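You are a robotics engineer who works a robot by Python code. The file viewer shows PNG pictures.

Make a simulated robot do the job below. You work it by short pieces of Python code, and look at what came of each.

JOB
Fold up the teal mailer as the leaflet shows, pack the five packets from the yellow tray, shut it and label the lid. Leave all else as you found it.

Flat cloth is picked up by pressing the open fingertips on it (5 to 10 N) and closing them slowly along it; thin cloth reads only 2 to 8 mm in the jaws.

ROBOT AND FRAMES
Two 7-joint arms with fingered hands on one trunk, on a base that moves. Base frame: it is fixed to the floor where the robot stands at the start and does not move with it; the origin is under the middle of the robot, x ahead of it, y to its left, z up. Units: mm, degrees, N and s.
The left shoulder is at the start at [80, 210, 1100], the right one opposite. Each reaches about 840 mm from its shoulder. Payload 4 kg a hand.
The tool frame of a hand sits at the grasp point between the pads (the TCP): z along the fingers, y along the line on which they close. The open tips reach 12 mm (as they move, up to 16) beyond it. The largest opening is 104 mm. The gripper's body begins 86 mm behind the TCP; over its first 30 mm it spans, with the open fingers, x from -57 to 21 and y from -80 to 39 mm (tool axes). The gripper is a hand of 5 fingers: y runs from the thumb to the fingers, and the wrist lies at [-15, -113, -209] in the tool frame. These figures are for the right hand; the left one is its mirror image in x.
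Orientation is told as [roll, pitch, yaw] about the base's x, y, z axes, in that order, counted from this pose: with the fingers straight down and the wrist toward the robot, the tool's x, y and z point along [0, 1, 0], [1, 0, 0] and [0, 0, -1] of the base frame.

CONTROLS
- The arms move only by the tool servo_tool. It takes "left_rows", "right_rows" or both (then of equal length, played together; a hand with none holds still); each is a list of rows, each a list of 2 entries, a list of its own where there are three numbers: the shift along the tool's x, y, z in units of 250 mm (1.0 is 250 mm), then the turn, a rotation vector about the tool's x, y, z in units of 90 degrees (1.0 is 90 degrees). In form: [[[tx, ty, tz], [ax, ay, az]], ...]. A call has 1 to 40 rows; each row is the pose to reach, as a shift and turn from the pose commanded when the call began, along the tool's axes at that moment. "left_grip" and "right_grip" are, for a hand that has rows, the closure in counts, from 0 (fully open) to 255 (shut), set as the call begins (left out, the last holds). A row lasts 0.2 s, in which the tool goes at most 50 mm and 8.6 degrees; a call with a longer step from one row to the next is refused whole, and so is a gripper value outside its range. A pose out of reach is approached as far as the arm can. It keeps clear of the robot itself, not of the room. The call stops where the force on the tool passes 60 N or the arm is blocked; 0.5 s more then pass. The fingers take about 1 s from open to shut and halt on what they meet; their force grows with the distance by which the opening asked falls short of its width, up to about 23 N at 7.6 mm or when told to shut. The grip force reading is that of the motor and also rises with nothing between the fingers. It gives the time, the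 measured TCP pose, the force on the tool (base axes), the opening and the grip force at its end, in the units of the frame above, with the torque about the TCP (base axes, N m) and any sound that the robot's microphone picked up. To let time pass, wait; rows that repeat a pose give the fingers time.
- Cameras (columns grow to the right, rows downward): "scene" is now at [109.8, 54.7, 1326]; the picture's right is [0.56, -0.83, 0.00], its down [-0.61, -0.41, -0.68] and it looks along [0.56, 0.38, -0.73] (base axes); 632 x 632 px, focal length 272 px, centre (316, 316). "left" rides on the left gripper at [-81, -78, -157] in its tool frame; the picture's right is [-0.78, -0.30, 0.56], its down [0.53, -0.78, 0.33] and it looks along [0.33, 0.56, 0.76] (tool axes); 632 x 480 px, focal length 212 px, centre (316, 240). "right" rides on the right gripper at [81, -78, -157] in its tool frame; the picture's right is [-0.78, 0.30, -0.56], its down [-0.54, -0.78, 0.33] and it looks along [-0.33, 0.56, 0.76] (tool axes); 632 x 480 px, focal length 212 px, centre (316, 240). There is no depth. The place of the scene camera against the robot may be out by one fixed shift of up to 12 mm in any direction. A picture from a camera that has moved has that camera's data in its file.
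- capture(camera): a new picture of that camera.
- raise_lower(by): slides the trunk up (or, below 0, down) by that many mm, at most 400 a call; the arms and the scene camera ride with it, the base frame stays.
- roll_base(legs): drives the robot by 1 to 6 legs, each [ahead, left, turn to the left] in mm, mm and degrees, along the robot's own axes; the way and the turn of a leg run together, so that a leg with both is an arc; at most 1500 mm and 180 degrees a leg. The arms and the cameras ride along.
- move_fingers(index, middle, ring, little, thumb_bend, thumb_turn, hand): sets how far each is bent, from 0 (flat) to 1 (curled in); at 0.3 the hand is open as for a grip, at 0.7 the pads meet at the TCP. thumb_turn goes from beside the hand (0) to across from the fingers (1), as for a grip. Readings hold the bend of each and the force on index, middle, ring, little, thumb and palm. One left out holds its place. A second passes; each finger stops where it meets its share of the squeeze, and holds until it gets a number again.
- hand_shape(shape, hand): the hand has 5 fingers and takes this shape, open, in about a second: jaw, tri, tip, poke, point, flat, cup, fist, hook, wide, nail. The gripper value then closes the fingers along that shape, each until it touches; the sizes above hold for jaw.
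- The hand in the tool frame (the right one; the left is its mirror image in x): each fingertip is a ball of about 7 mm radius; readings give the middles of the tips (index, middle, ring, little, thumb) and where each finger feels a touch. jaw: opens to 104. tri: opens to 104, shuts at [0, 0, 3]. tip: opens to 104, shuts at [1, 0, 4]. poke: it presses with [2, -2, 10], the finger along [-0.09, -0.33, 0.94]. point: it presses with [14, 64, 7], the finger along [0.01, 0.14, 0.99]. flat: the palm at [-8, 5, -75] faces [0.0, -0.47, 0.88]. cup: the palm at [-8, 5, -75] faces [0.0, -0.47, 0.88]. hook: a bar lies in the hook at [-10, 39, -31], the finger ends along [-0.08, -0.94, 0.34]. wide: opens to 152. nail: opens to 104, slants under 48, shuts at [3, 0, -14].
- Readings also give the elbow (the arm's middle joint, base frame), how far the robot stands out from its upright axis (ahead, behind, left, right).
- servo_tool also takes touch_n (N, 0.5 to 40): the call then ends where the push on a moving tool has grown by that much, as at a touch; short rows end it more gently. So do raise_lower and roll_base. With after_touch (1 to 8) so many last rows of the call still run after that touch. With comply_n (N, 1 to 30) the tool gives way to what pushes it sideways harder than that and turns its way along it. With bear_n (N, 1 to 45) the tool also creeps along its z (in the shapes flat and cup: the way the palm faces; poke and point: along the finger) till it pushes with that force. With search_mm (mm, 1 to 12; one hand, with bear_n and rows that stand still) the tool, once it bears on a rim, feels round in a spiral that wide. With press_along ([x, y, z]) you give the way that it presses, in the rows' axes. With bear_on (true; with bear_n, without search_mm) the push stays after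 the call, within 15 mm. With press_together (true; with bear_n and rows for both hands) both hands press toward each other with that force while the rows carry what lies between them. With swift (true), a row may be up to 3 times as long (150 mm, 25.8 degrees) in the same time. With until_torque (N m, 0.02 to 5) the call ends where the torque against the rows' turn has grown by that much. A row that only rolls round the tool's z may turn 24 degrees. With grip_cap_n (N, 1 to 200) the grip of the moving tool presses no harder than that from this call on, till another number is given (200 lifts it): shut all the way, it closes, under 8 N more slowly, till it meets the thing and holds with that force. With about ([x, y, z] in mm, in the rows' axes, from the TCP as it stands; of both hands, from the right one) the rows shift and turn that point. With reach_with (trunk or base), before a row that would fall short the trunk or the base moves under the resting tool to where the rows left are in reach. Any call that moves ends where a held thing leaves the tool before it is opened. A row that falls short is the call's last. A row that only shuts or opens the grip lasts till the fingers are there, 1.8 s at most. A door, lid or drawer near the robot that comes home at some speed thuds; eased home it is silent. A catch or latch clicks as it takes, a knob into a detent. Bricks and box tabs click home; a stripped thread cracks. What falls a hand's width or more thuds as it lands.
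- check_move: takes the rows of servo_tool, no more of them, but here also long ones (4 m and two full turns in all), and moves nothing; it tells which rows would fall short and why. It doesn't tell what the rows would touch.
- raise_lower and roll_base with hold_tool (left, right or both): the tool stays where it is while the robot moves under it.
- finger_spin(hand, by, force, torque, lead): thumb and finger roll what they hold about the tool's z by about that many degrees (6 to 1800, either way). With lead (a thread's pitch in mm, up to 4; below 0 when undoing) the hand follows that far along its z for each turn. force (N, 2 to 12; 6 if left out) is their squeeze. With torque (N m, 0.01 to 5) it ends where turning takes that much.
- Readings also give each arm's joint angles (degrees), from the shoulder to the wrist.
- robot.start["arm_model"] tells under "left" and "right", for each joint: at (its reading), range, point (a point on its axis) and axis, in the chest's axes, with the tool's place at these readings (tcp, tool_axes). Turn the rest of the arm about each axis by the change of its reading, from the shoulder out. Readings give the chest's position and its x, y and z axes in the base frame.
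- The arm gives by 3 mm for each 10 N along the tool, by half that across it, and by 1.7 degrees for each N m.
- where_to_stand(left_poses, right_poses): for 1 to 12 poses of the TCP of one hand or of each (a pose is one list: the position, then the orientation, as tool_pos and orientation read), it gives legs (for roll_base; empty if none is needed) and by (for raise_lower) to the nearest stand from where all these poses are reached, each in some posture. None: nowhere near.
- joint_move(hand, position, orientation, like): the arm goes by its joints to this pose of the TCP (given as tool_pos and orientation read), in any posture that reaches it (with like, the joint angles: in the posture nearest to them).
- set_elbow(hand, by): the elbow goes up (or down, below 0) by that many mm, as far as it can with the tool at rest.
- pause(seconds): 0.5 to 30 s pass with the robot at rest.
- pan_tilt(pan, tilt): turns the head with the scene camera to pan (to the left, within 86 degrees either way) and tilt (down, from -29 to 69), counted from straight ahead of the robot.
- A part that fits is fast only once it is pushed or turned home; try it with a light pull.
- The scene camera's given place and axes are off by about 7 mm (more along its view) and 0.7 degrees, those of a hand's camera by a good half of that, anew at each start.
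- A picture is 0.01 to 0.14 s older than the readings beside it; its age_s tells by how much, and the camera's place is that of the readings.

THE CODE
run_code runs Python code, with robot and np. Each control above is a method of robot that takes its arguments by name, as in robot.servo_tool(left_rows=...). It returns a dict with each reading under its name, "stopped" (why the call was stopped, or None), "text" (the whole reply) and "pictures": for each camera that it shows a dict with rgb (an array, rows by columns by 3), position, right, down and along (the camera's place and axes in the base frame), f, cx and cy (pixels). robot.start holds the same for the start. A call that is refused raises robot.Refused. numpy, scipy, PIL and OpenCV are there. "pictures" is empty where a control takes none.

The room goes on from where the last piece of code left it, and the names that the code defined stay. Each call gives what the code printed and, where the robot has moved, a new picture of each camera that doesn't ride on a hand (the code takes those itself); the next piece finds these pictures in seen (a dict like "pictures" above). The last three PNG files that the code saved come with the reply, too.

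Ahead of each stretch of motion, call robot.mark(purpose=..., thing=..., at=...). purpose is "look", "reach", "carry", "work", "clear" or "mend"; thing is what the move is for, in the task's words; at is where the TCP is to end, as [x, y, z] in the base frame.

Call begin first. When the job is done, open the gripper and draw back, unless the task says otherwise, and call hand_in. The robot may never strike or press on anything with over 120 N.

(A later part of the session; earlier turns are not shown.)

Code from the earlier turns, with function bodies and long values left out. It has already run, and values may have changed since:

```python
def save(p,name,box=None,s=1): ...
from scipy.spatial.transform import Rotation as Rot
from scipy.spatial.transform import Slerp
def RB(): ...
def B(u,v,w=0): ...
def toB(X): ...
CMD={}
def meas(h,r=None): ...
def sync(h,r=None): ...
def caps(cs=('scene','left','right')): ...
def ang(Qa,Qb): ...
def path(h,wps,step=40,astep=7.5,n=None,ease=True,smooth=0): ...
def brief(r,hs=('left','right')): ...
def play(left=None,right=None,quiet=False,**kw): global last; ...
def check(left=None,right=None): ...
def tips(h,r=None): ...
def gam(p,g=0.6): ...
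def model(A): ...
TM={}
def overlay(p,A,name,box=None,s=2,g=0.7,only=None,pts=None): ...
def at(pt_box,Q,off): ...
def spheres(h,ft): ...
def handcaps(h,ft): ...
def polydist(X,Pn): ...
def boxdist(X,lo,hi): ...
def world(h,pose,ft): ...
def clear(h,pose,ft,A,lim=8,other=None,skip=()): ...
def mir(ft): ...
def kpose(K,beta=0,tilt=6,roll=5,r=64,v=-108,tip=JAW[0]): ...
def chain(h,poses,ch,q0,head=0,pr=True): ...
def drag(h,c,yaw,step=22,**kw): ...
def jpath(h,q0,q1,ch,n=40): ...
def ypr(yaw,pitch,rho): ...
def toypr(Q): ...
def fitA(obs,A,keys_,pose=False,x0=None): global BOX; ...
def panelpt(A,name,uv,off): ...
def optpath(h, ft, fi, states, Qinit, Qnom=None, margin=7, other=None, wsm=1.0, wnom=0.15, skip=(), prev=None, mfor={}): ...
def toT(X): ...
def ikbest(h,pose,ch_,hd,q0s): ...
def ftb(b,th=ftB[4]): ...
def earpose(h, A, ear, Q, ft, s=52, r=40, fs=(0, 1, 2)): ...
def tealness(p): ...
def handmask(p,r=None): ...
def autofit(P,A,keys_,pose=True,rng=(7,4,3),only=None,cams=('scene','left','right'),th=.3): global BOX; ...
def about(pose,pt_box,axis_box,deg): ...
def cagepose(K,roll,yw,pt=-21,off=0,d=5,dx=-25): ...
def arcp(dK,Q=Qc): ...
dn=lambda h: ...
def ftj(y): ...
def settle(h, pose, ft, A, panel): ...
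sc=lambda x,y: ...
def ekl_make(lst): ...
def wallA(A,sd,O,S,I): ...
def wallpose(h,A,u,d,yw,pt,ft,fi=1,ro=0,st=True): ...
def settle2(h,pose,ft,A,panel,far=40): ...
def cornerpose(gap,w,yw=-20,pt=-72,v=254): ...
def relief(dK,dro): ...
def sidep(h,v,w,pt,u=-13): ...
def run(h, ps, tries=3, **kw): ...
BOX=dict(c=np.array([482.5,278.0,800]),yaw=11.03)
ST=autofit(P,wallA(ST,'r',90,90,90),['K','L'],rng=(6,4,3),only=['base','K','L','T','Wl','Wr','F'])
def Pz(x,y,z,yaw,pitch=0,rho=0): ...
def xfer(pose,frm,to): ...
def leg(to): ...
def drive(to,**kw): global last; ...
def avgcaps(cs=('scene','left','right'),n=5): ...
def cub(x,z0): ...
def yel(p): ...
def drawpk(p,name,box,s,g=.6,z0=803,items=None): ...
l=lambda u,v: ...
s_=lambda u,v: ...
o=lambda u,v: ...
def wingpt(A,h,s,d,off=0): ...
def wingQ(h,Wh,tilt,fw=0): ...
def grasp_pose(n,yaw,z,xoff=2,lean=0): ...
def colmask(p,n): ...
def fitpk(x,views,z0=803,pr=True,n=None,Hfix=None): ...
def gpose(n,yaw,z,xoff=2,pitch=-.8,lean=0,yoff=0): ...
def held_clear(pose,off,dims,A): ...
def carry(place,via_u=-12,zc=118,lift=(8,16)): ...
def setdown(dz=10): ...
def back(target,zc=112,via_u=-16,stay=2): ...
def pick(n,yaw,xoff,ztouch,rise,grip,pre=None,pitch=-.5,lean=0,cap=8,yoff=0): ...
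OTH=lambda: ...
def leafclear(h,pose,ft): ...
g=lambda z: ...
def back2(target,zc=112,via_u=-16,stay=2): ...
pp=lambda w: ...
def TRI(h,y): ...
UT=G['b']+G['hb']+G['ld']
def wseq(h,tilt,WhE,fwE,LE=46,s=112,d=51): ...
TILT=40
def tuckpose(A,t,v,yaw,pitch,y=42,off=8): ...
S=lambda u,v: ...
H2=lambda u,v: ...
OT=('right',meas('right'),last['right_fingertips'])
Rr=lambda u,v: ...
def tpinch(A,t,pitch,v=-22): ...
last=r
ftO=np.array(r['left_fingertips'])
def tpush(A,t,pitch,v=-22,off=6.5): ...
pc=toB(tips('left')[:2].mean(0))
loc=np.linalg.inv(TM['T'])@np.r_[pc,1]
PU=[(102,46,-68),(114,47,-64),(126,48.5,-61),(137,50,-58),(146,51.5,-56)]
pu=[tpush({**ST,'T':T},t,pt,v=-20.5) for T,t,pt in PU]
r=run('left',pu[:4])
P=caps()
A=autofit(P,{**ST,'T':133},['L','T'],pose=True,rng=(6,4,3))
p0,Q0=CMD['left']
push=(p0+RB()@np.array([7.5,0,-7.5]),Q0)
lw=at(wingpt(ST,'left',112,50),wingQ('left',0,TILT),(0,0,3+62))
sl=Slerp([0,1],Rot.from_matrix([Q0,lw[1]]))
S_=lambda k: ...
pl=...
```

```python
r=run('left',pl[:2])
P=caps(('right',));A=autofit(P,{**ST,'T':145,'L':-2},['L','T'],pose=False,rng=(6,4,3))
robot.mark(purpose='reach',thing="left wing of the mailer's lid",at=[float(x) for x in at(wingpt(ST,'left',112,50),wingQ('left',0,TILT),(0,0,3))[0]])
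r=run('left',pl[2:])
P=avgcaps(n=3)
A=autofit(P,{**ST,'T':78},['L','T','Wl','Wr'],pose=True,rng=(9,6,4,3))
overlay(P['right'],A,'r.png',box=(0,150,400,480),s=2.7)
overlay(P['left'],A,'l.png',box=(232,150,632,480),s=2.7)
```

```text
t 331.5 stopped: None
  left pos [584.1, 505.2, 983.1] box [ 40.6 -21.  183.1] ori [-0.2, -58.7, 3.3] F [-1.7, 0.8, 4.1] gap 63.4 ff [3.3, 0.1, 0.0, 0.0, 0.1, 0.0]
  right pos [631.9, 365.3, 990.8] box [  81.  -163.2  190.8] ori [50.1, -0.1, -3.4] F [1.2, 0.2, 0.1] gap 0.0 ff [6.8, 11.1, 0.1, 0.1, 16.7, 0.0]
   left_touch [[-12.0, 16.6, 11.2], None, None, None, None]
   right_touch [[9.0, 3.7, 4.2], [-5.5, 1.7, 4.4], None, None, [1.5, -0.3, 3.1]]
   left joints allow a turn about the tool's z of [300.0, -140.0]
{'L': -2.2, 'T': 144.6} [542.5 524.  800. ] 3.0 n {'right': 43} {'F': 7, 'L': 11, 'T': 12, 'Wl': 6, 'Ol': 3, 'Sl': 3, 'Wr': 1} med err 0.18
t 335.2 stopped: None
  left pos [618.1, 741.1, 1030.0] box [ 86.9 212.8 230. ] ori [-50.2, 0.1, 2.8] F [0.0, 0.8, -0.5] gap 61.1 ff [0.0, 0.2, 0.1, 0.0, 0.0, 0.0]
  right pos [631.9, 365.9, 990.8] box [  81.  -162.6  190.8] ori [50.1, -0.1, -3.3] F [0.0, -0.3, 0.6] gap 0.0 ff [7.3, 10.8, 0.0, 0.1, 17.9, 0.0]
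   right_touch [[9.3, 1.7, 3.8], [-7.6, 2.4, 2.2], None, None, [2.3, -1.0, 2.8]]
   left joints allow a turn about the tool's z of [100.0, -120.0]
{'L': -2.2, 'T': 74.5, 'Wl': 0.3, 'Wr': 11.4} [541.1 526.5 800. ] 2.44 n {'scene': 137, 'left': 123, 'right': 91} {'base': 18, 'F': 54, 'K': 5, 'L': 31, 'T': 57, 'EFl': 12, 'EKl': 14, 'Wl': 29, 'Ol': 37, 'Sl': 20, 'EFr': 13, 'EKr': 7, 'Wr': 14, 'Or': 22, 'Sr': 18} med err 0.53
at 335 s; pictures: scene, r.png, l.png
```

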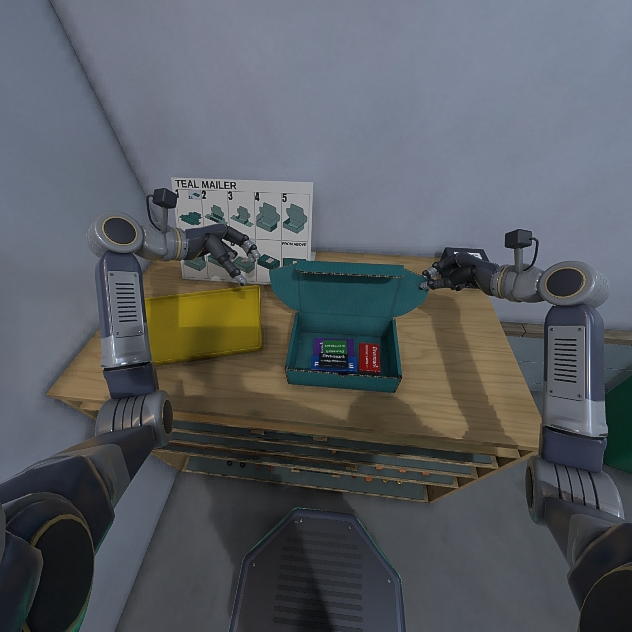

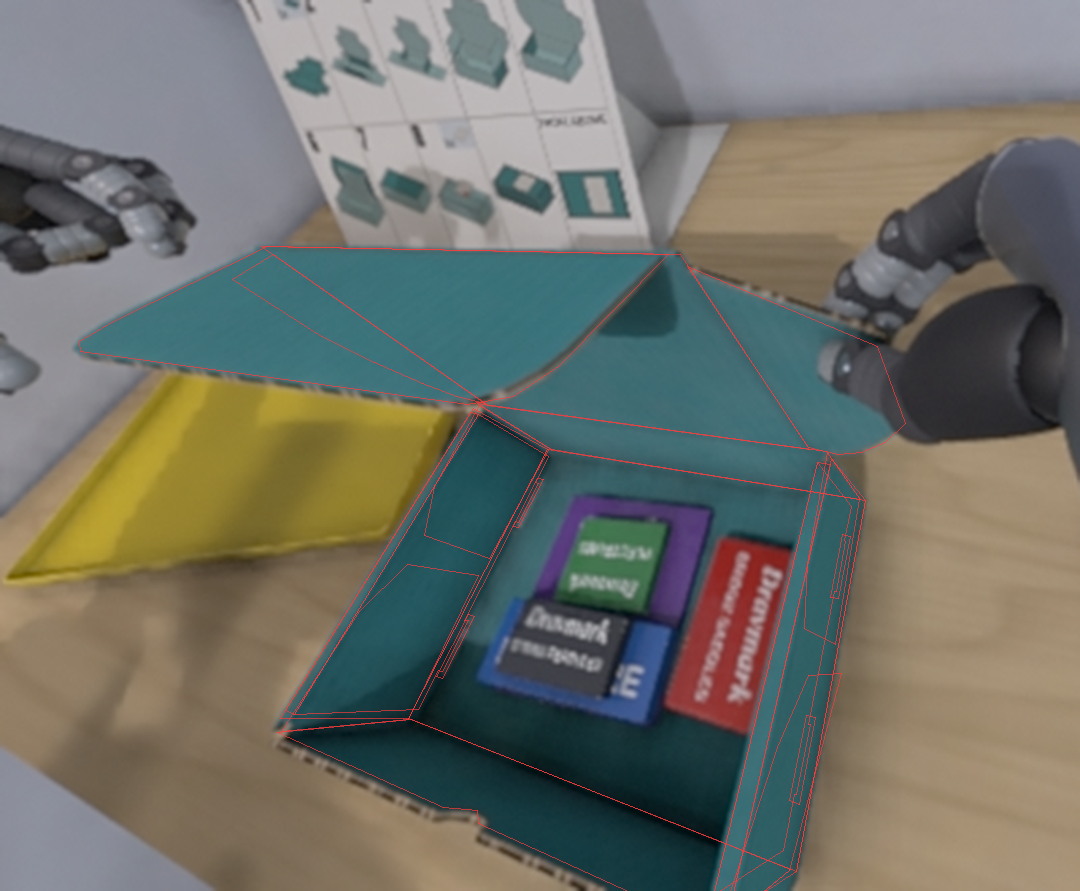

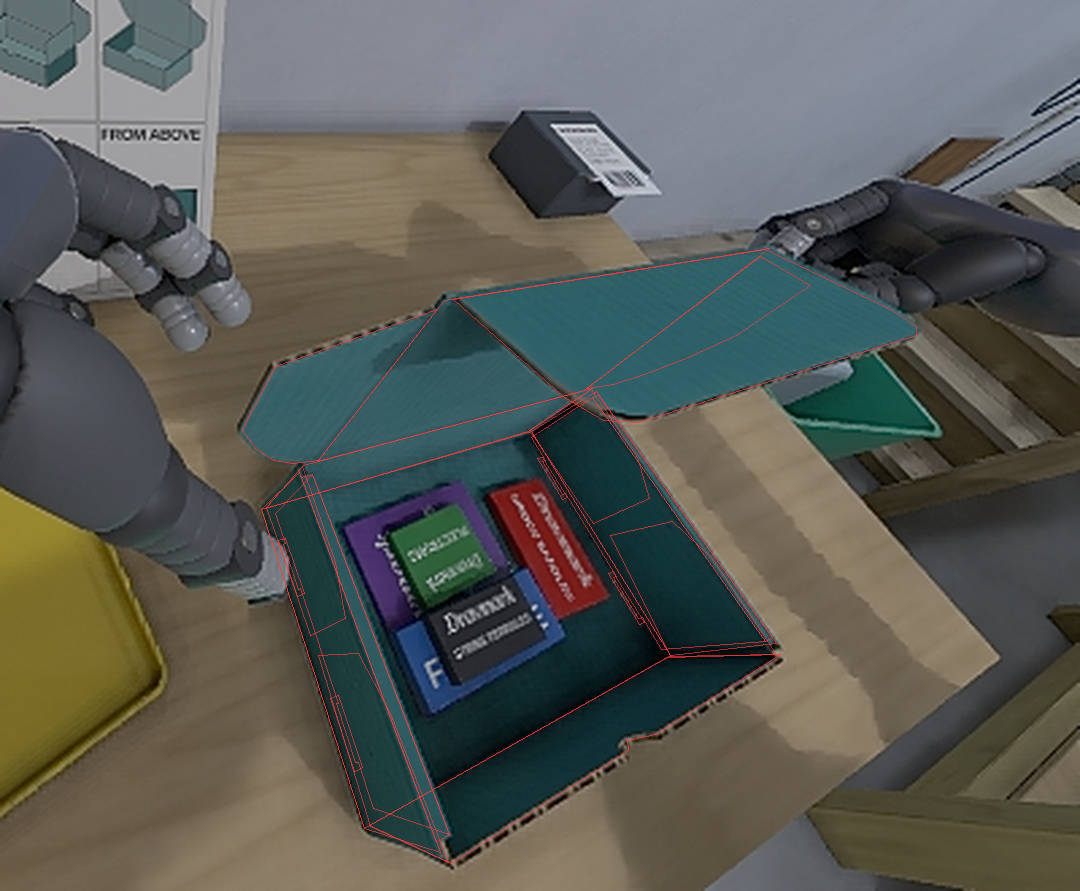

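```python
ST.update(A);ST['Wr']=8.
sync('left')
lp=at(wingpt(ST,'left',112,50),wingQ('left',4,TILT),(0,0,3.5))
ps=path('left',[lp],n=4,ease=True)
print([clear('left',q,TRI('left',25),ST,lim=12)[:1] for q in ps],clear('left',ps[0],last['left_fingertips'],ST,lim=12))
robot.mark(purpose='reach',thing="left wing of the mailer's lid",at=[float(x) for x in lp[0]])
r=play(left=ps,left_grip=160)
print(toB(tips('left')),wingpt(ST,'left',112,50))
e=B(*wingpt(ST,'left',112,50))-tips('left')[[0,1,4,4]].mean(0);print('error',e)
if np.linalg.norm(e)<6:
    p0,Q0=CMD['left']
    r=play(left=[(p0+e,Q0)]*7,left_grip=255,grip_cap_n=18);print(r['left_fingertips'])
P=avgcaps(n=3)
A=autofit(P,ST,['L','T','Wl','Wr'],pose=True,rng=(4,3))
overlay(P['left'],A,'l.png',box=(232,150,632,480),s=2.7)
```

```text
[[], [], [], []] []
t 336.5 stopped: None
  left pos [622.0, 693.3, 990.6] box [ 88.  163.2 190.6] ori [-50.2, -0.3, 6.7] F [-0.5, 0.5, -0.4] gap 40.0 ff [0.1, 0.0, 0.0, 0.1, 0.0, 0.1]
  right pos [631.9, 365.7, 990.8] box [  83.9 -164.6  190.8] ori [50.1, -0.1, -3.3] F [0.2, -0.3, -0.1] gap 0.0 ff [6.1, 12.0, 0.0, 0.0, 17.9, 0.0]
   right_touch [[9.2, 1.2, 2.9], [-5.7, 1.4, 3.0], None, None, [1.6, -1.3, 3.0]]
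   left joints allow a turn about the tool's z of [110.0, -130.0]
[[114.8 156.6 194.6]
 [114.6 167.4 181.7]
 [ 76.5 219.7 206.4]
 [ 74.4 232.3 202.1]
 [ 60.3 158.7 188.7]] [ 89.7 162.  189.7]
error [2.1 1.8 1.3]
t 338.4 stopped: None
  left pos [626.2, 696.0, 993.0] box [ 92.3 165.7 193. ] ori [-50.2, -0.2, 6.7] F [-0.2, -0.8, 0.5] gap 0.0 ff [2.5, 1.4, 0.0, 0.0, 4.0, 0.1]
  right pos [631.9, 365.5, 990.7] box [  83.9 -164.8  190.7] ori [50.1, -0.1, -3.3] F [0.4, -0.1, -0.4] gap 0.0 ff [7.2, 8.8, 0.0, 0.0, 15.5, 0.0]
   left_mean force [-0.16, 0.36, 0.09]
   left_touch [[-8.7, -0.2, 2.5], [8.9, -0.2, 2.7], None, None, [-0.3, -2.7, 3.5]]
   right_mean force [0.16, -0.55, 0.09]
   right_touch [[8.9, 2.9, 2.9], [-7.6, 1.6, 4.0], None, None, [1.0, -0.4, 3.7]]
   left joints allow a turn about the tool's z of [110.0, -130.0]
[[-8.9, 6.1, 3.6], [8.4, 5.5, 4.6], [24.9, -7.5, -56.8], [36.3, -9.0, -61.8], [-0.6, -8.6, 3.3]]
{'L': -2.7, 'T': 75.4, 'Wl': 3.0, 'Wr': 9.4} [539.9 525.7 800. ] 1.94 n {'scene': 135, 'left': 84, 'right': 70} {'base': 16, 'F': 39, 'K': 5, 'L': 30, 'T': 39, 'EFl': 7, 'EKl': 13, 'Wl': 13, 'Ol': 31, 'Sl': 20, 'EFr': 12, 'EKr': 8, 'Wr': 14, 'Or': 23, 'Sr': 19} med err 0.45
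at 338 s; pictures: scene, l.png
```

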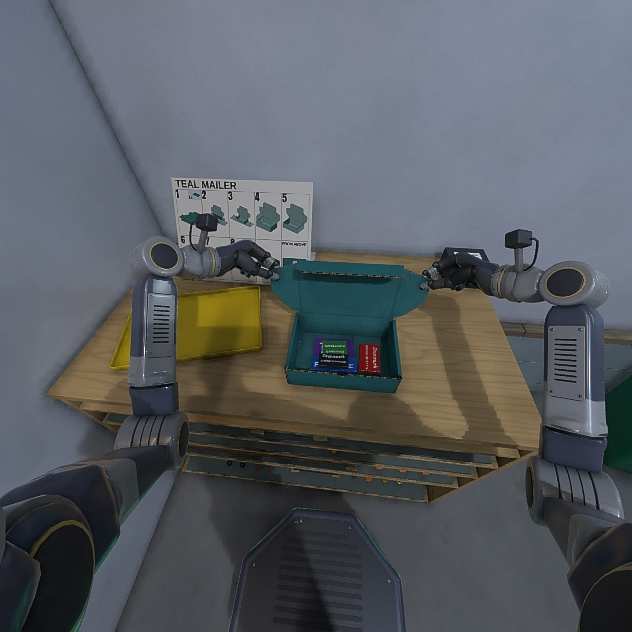

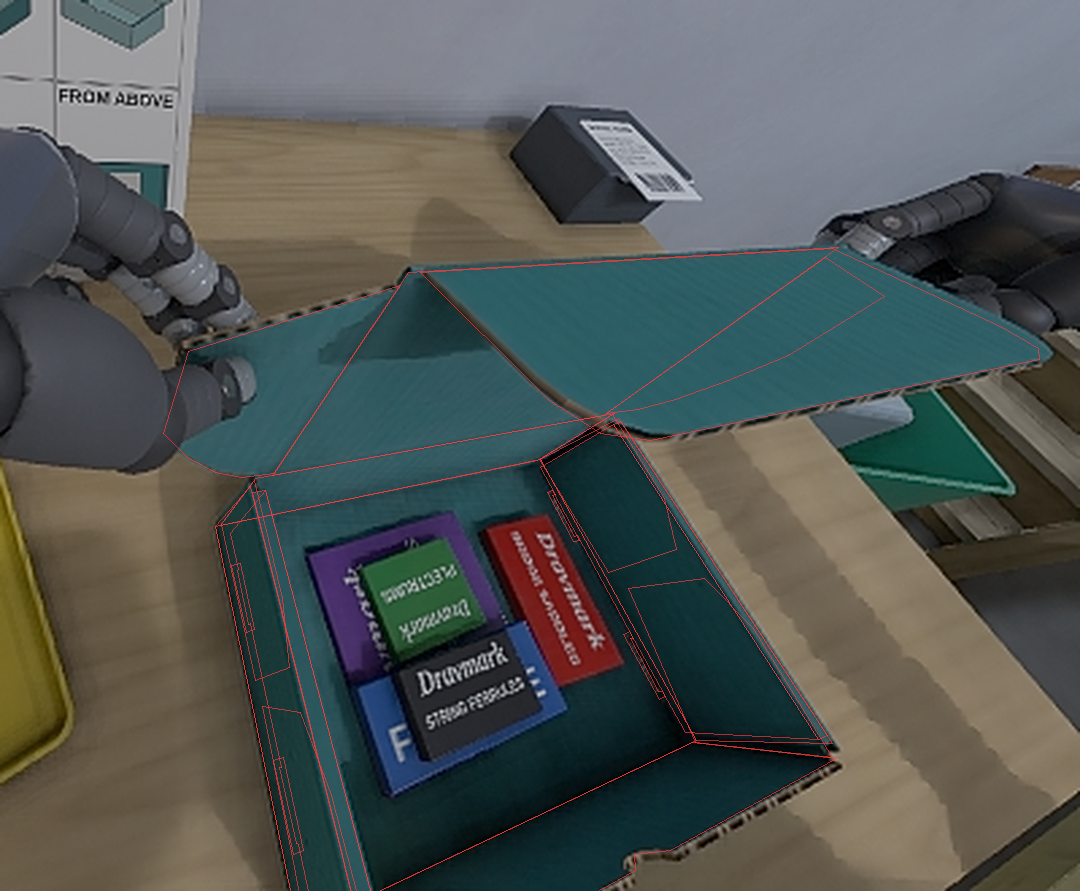

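```python
ST.update(A);ST['T']=75.
PIN={}
for h,n,sg in(('left','Wl',1),('right','Wr',-1)):
    ft=np.array(last[h+'_fingertips']);off=ft[[0,1,4,4]].mean(0);p_,Q_=meas(h);pc=toB(p_+Q_@off);model(ST);loc=np.linalg.inv(TM[n])@np.r_[pc,1]
    PIN[h]=(loc[0]-156,sg*loc[1]-112,loc[2]-1,off);print(h,PIN[h],pc,toB(CMD[h][0]),toB(p_))
def wpose(h,W,Wh,L,fw_,tilt=TILT):
    s,d,o,off=PIN[h];A_={**ST,'Wr':W,'Wl':W,'L':L}
    return at(wingpt(A_,h,s,d,0),wingQ(h,Wh,tilt,fw_),off),A_
WS=[(8,6,-2.5),(11,13,-2.5),(15,21,-2.5),(21,29,-2.5),(28,37,-2.5),(37,45,-2.5),(48,52,-2),(60,57,-2),(72,61,-1),(84,64,0),(94,66,1)]
FWD=[(94,66,1+k*48,k*28) for k in np.linspace(0,1,8)[1:]]
SEQ=[w+(0,) for w in WS]+FWD
for w in SEQ:
    (pr_,A_),(pl_,_)=wpose('right',*w),wpose('left',*w)
    print(np.round(w),toB(pr_[0]).round(),toB(pl_[0]).round(),[c for c in clear('right',pr_,TRI('right',8),A_,lim=9,other=('left',pl_,TRI('left',8))) if not(c[2]=='Wr' and c[1] in('f0.2','f1.2','t.2','f0.1','f1.1'))][:5])
c=check(left=[wpose('left',*w)[0] for w in SEQ],right=[wpose('right',*w)[0] for w in SEQ])
print(ang(CMD['right'][1],wpose('right',*SEQ[0])[0][1]),ang(CMD['left'][1],wpose('left',*SEQ[0])[0][1]))
```

```text
left (np.float64(113.36903947182196), np.float64(51.99614947376739), np.float64(-2.4930971564898954), array([-0.4, -1.4,  3.7])) [ 90.8 164.1 191. ] [ 91.3 167.9 193.2] [ 92.  167.3 193. ]
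right (np.float64(111.22738763313765), np.float64(48.23603111700655), np.float64(-4.691528563742253), array([0.6, 0.9, 3.3])) [  87.7 -160.4  189.1] [  85.3 -164.3  191.6] [  86.5 -163.2  190.7]
[ 8.  6. -2.  0.] [  83. -163.  191.] [ 84. 167. 194.] []
[11. 13. -2.  0.] [  80. -162.  191.] [ 81. 166. 194.] []
[15. 21. -2.  0.] [  76. -161.  191.] [ 77. 166. 194.] []
[21. 29. -2.  0.] [  71. -159.  192.] [ 72. 164. 194.] []
[28. 37. -2.  0.] [  65. -156.  192.] [ 65. 161. 195.] []
[37. 45. -2.  0.] [  59. -152.  193.] [ 58. 157. 195.] []
[48 52 -2  0] [  51. -145.  193.] [ 49. 150. 196.] []
[60 57 -2  0] [  45. -137.  193.] [ 43. 141. 196.] [(9, 't.1', 'Wr')]
[72 61 -1  0] [  39. -128.  193.] [ 36. 131. 196.] [(6, 't.1', 'Wr')]
[84 64  0  0] [  35. -118.  192.] [ 32. 120. 195.] [(3, 't.1', 'Wr')]
[94 66  1  0] [  32. -109.  192.] [ 30. 111. 194.] [(1, 't.1', 'Wr')]
[94. 66.  8.  4.] [  19. -109.  185.] [ 16. 111. 187.] [(1, 't.1', 'Wr')]
[94. 66. 15.  8.] [   7. -109.  177.] [  4. 111. 179.] [(1, 't.1', 'Wr')]
[94. 66. 22. 12.] [  -4. -109.  168.] [ -8. 111. 169.] [(1, 't.1', 'Wr')]
[94. 66. 28. 16.] [ -14. -109.  157.] [-18. 111. 158.] [(1, 't.1', 'Wr')]
[94. 66. 35. 20.] [ -23. -109.  145.] [-27. 111. 145.] [(1, 't.1', 'Wr')]
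[94. 66. 42. 24.] [ -30. -109.  132.] [-34. 111. 132.] [(1, 't.1', 'Wr'), (7, 't.0', 'T')]
[94. 66. 49. 28.] [ -36. -109.  119.] [-40. 111. 118.] [(2, 't.1', 'Wr'), (4, 't.0', 'T'), (9, 't.1', 'T')]
every row is in reach
left fingertips at the last pose, as now bent (base frame): [[504.0, 636.0, 925.0], [501.0, 641.0, 908.0], [439.0, 649.0, 905.0], [431.0, 652.0, 895.0], [497.0, 625.0, 914.0]]
right fingertips at the last pose, as now bent (base frame): [[516.0, 415.0, 928.0], [513.0, 410.0, 910.0], [444.0, 392.0, 910.0], [436.0, 387.0, 899.0], [509.0, 423.0, 918.0]]
0.6045754008581291 1.4932750895012055
at 338 s; pictures: scene
```

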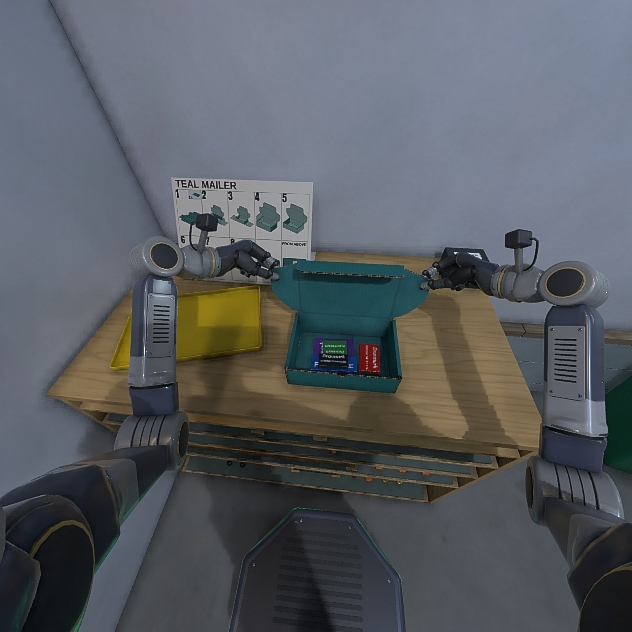

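```python
BOX['c']=BOX['c']+RB()@np.array([2.5,0,0])
robot.mark(purpose='work',thing="both wings of the mailer's lid",at=[float(x) for x in wpose('right',*SEQ[10])[0][0]])
def rows2(seq): return dict(left=[wpose('left',*w)[0] for w in seq],right=[wpose('right',*w)[0] for w in seq])
r=play(**rows2(SEQ[:7]),grip_cap_n=20);print(r['left_torque'],r['right_torque'])
P=caps()
A=autofit(P,{**ST,'Wl':45,'Wr':45},['L','T','Wl','Wr'],pose=True,rng=(6,4,3))
overlay(P['scene'],A,'s.png',box=(230,200,470,420),s=4.5)
```

```text
t 340.4 stopped: None
  left pos [588.9, 677.9, 995.3] box [ 51.6 150.4 195.3] ori [-50.3, -0.3, 54.4] F [0.1, 4.0, 2.1] gap 0.7 ff [10.8, 11.7, 0.1, 0.1, 19.7, 0.0]
  right pos [597.5, 381.9, 994.5] box [  50.2 -145.7  194.5] ori [49.9, -0.3, -50.2] F [0.0, -3.5, -0.1] gap 0.0 ff [8.9, 13.1, 0.0, 0.1, 19.8, 0.0]
   left_touch [[-8.3, -0.2, 4.0], [14.1, 1.2, 2.5], None, None, [1.6, -1.7, 2.7]]
   right_touch [[8.4, 3.9, 3.0], [-10.2, 3.9, 4.2], None, None, [-0.9, -0.3, 1.9]]
   left joints allow a turn about the tool's z of [280.0, -40.0]
   right joints allow a turn about the tool's z of [40.0, -270.0]
[0.09, 0.0, 0.02] [-0.03, -0.03, 0.01]
{'L': -3.2, 'T': 72.8, 'Wl': 47.2, 'Wr': 54.0} [538.8 527.5 800. ] 1.85 n {'scene': 128, 'left': 20, 'right': 20} {'base': 12, 'F': 14, 'K': 1, 'L': 25, 'T': 24, 'EFl': 5, 'EKl': 5, 'Wl': 9, 'Ol': 15, 'Sl': 12, 'EFr': 6, 'EKr': 5, 'Wr': 11, 'Or': 14, 'Sr': 10} med err 0.52
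at 340 s; pictures: scene, s.png
```

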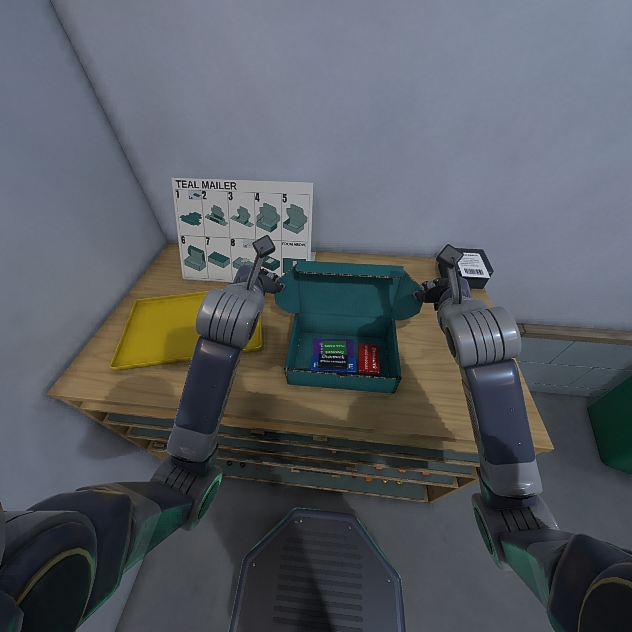

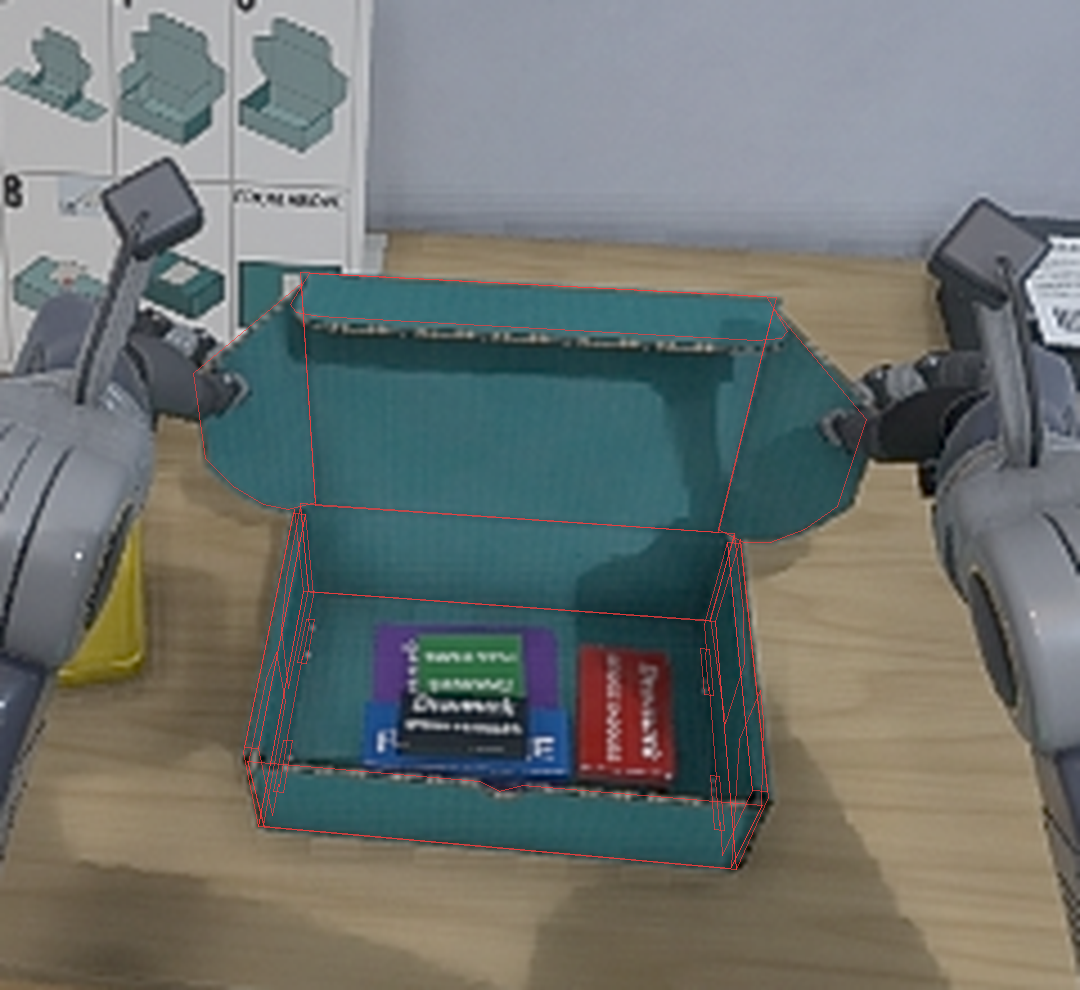

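```python
BOX.update(c=np.array([542.0,526.6,800.]),yaw=1.9)
r=play(**rows2(SEQ[7:11]),grip_cap_n=12);print(r['left_torque'],r['right_torque'],r['left_elbow'],r['right_elbow'],r['chest position'])
P=avgcaps(n=2);B0=dict(BOX)
A=autofit(P,{**ST,'Wl':92,'Wr':92,'L':1},['L','T','Wl','Wr'],pose=True,rng=(6,4,3))
overlay(P['scene'],A,'s.png',box=(230,200,470,420),s=4.5)
overlay(P['left'],A,'l.png',s=1.8);overlay(P['right'],A,'r.png',s=1.8)
```

```text
t 341.6 stopped: None
  left pos [568.8, 642.2, 994.9] box [ 30.6 114.6 194.9] ori [-50.5, -0.1, 68.8] F [0.5, 5.7, 1.2] gap 0.3 ff [15.2, 2.0, 0.1, 0.1, 11.3, 0.1]
  right pos [577.2, 417.0, 992.3] box [  31.5 -110.7  192.3] ori [49.9, -0.3, -64.8] F [0.7, -6.9, -1.0] gap 0.0 ff [12.6, 6.0, 0.0, 0.0, 12.4, 0.0]
   left_touch [[-9.3, 3.8, 5.8], [4.7, 0.6, 8.1], None, None, [-0.3, -4.3, 0.1]]
   right_touch [[9.5, 5.7, 5.1], [-6.2, 2.0, 9.5], None, None, [0.9, -3.6, -1.5]]
   left joints allow a turn about the tool's z of [360.0, -170.0]
   right joints allow a turn about the tool's z of [30.0, -320.0]
[0.01, -0.05, 0.21] [-0.05, -0.03, -0.25] [226.6, 736.9, 887.2] [255.7, 282.3, 893.6] [35.5, 524.5, 1160.5]
{'L': -2.0, 'T': 73.1, 'Wl': 91.6, 'Wr': 75.9} [537.  527.6 800. ] 1.19 n {'scene': 23, 'left': 17, 'right': 27} {'base': 7, 'F': 7, 'L': 18, 'T': 29, 'Wl': 2, 'Wr': 4} med err 0.55
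at 342 s; pictures: scene, s.png, l.png, r.png
```

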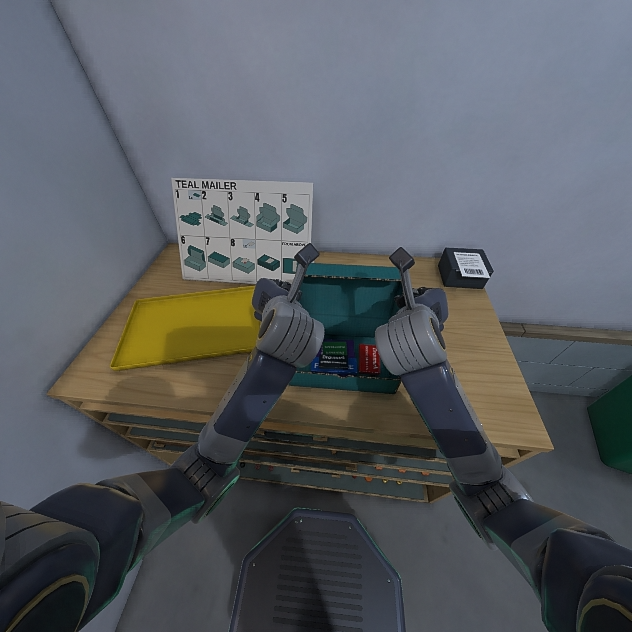

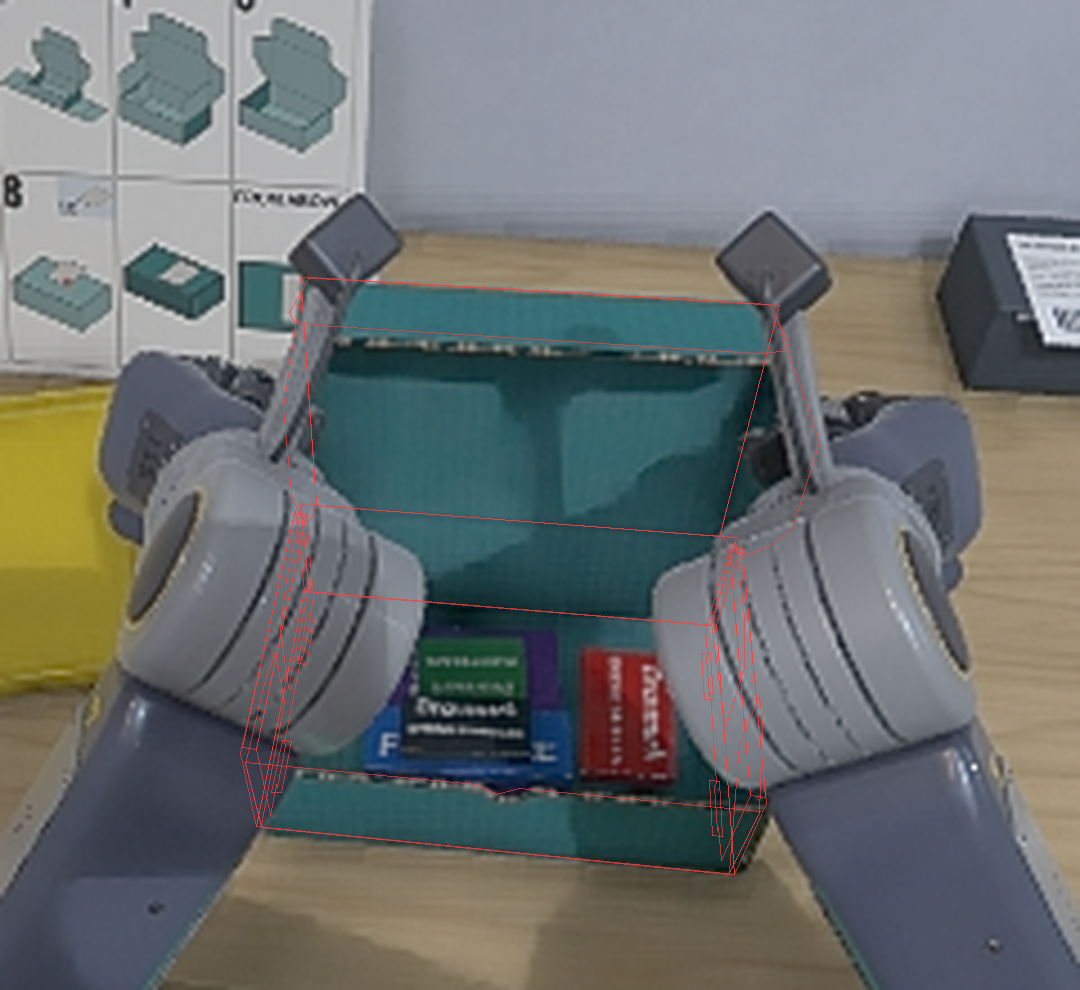

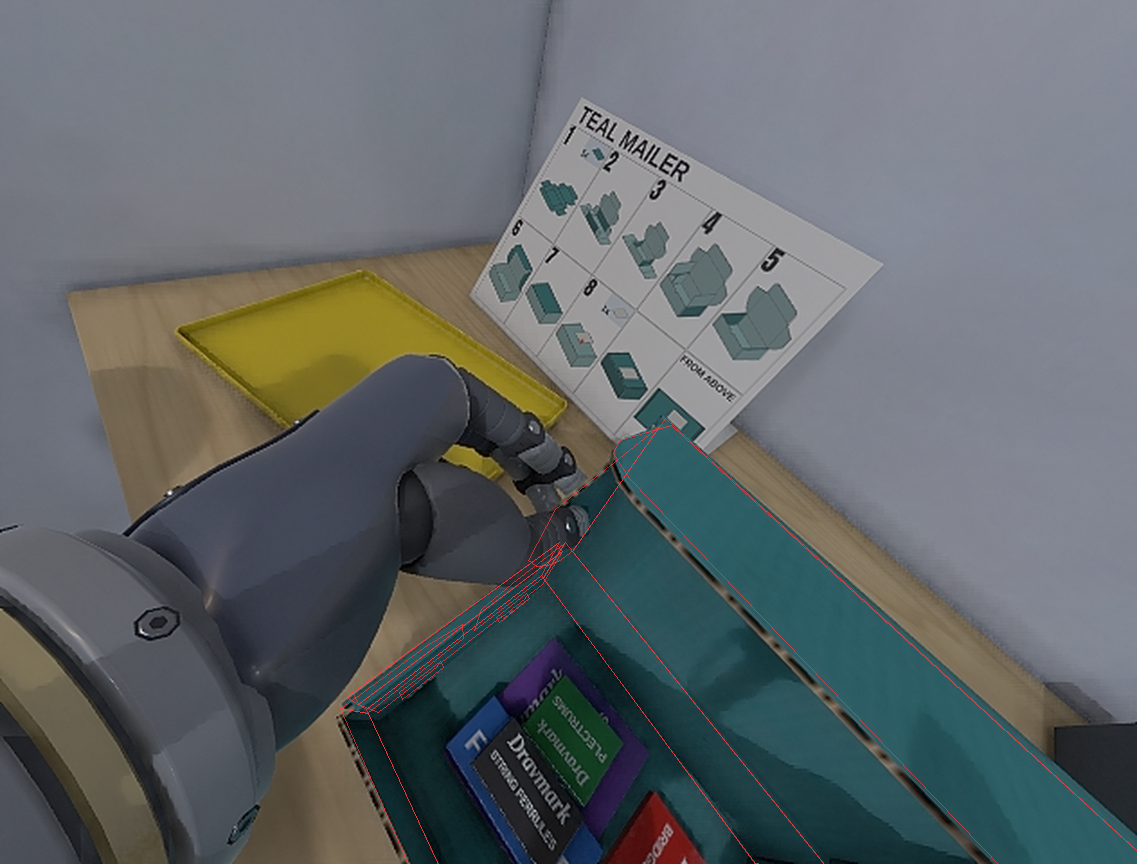

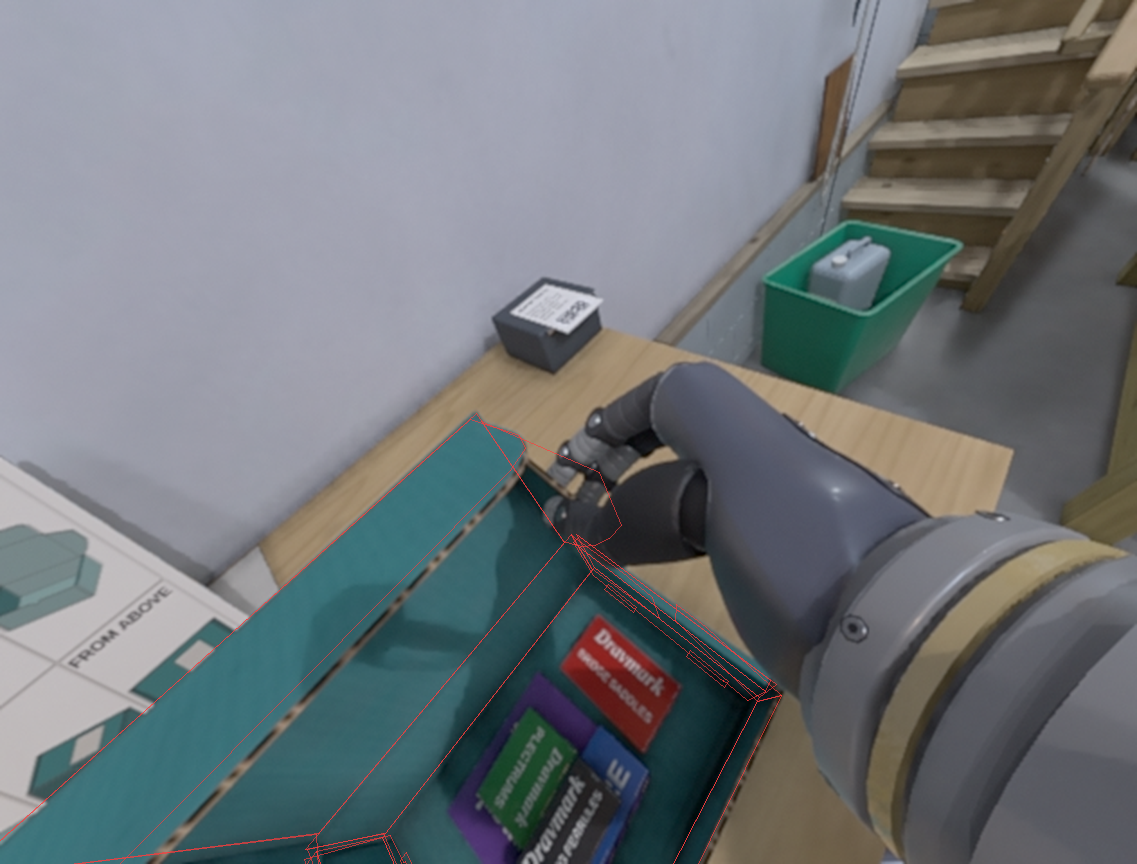

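```python
BOX.update(c=np.array([541.5,527.0,800.]),yaw=1.6)
for h in('left','right'): print(h,toB(tips(h)[[0,1,4,4]].mean(0)))
FWD=[(97,67,6,3),(98,67,13,7),(98,67,20,11),(98,67,27,15),(97,67,34,19),(96,67,40,23),(95,67,46,27)]
robot.mark(purpose='work',thing="the mailer's lid, wings inside",at=[float(x) for x in wpose('right',*FWD[-1])[0][0]])
r=play(**rows2(FWD[:5]));print(r['left_torque'],r['right_torque'])
for h in('left','right'): print(h,toB(tips(h)[[0,1,4,4]].mean(0)))
P=avgcaps(n=2);B0=dict(BOX)
A=autofit(P,{**ST,'Wl':92,'Wr':92,'L':32},['L','T'],pose=True,rng=(6,4,3))
overlay(P['scene'],A,'s.png',box=(230,200,470,420),s=4.5)
save(gam(P['left'],.55),'l.png',box=(150,180,450,480),s=3.5);save(gam(P['right'],.6),'r.png',box=(182,180,482,480),s=3.5)
```

```text
left [ 32.  111.2 193.2]
right [  35.6 -110.3  190.8]
t 343.2 stopped: None
  left pos [512.3, 635.5, 950.9] box [-26.2 109.3 150.9] ori [-68.6, -7.4, 70.9] F [-2.0, 6.7, 5.6] gap 0.3 ff [17.4, 1.5, 0.0, 0.0, 12.3, 0.0]
  right pos [523.5, 416.7, 951.0] box [ -21.1 -109.8  151. ] ori [68.0, -7.4, -67.4] F [-1.6, -5.9, 1.6] gap 0.0 ff [13.6, 4.9, 0.0, 0.0, 12.4, 0.0]
   left_touch [[-10.5, 4.4, 6.3], [5.0, 0.1, 9.2], None, None, [-0.2, -4.7, -0.3]]
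   right_touch [[11.3, 5.1, 6.5], [-5.4, 1.6, 10.0], None, None, [0.2, -3.5, -2.6]]
   left joints allow a turn about the tool's z of [140.0, -140.0]
   right joints allow a turn about the tool's z of [100.0, -140.0]
[-0.17, -0.18, 0.23] [0.09, -0.14, -0.26]
left [-24.1 106.8 149.5]
right [ -17.5 -109.2  151.3]
{'L': 30.8, 'T': 71.9} [536.9 526.9 800. ] 1.9 n {'scene': 47, 'left': 22, 'right': 28} {'base': 6, 'F': 6, 'L': 29, 'T': 45, 'Wl': 6, 'Wr': 5} med err 0.41
at 343 s; pictures: scene, s.png, l.png, r.png
```

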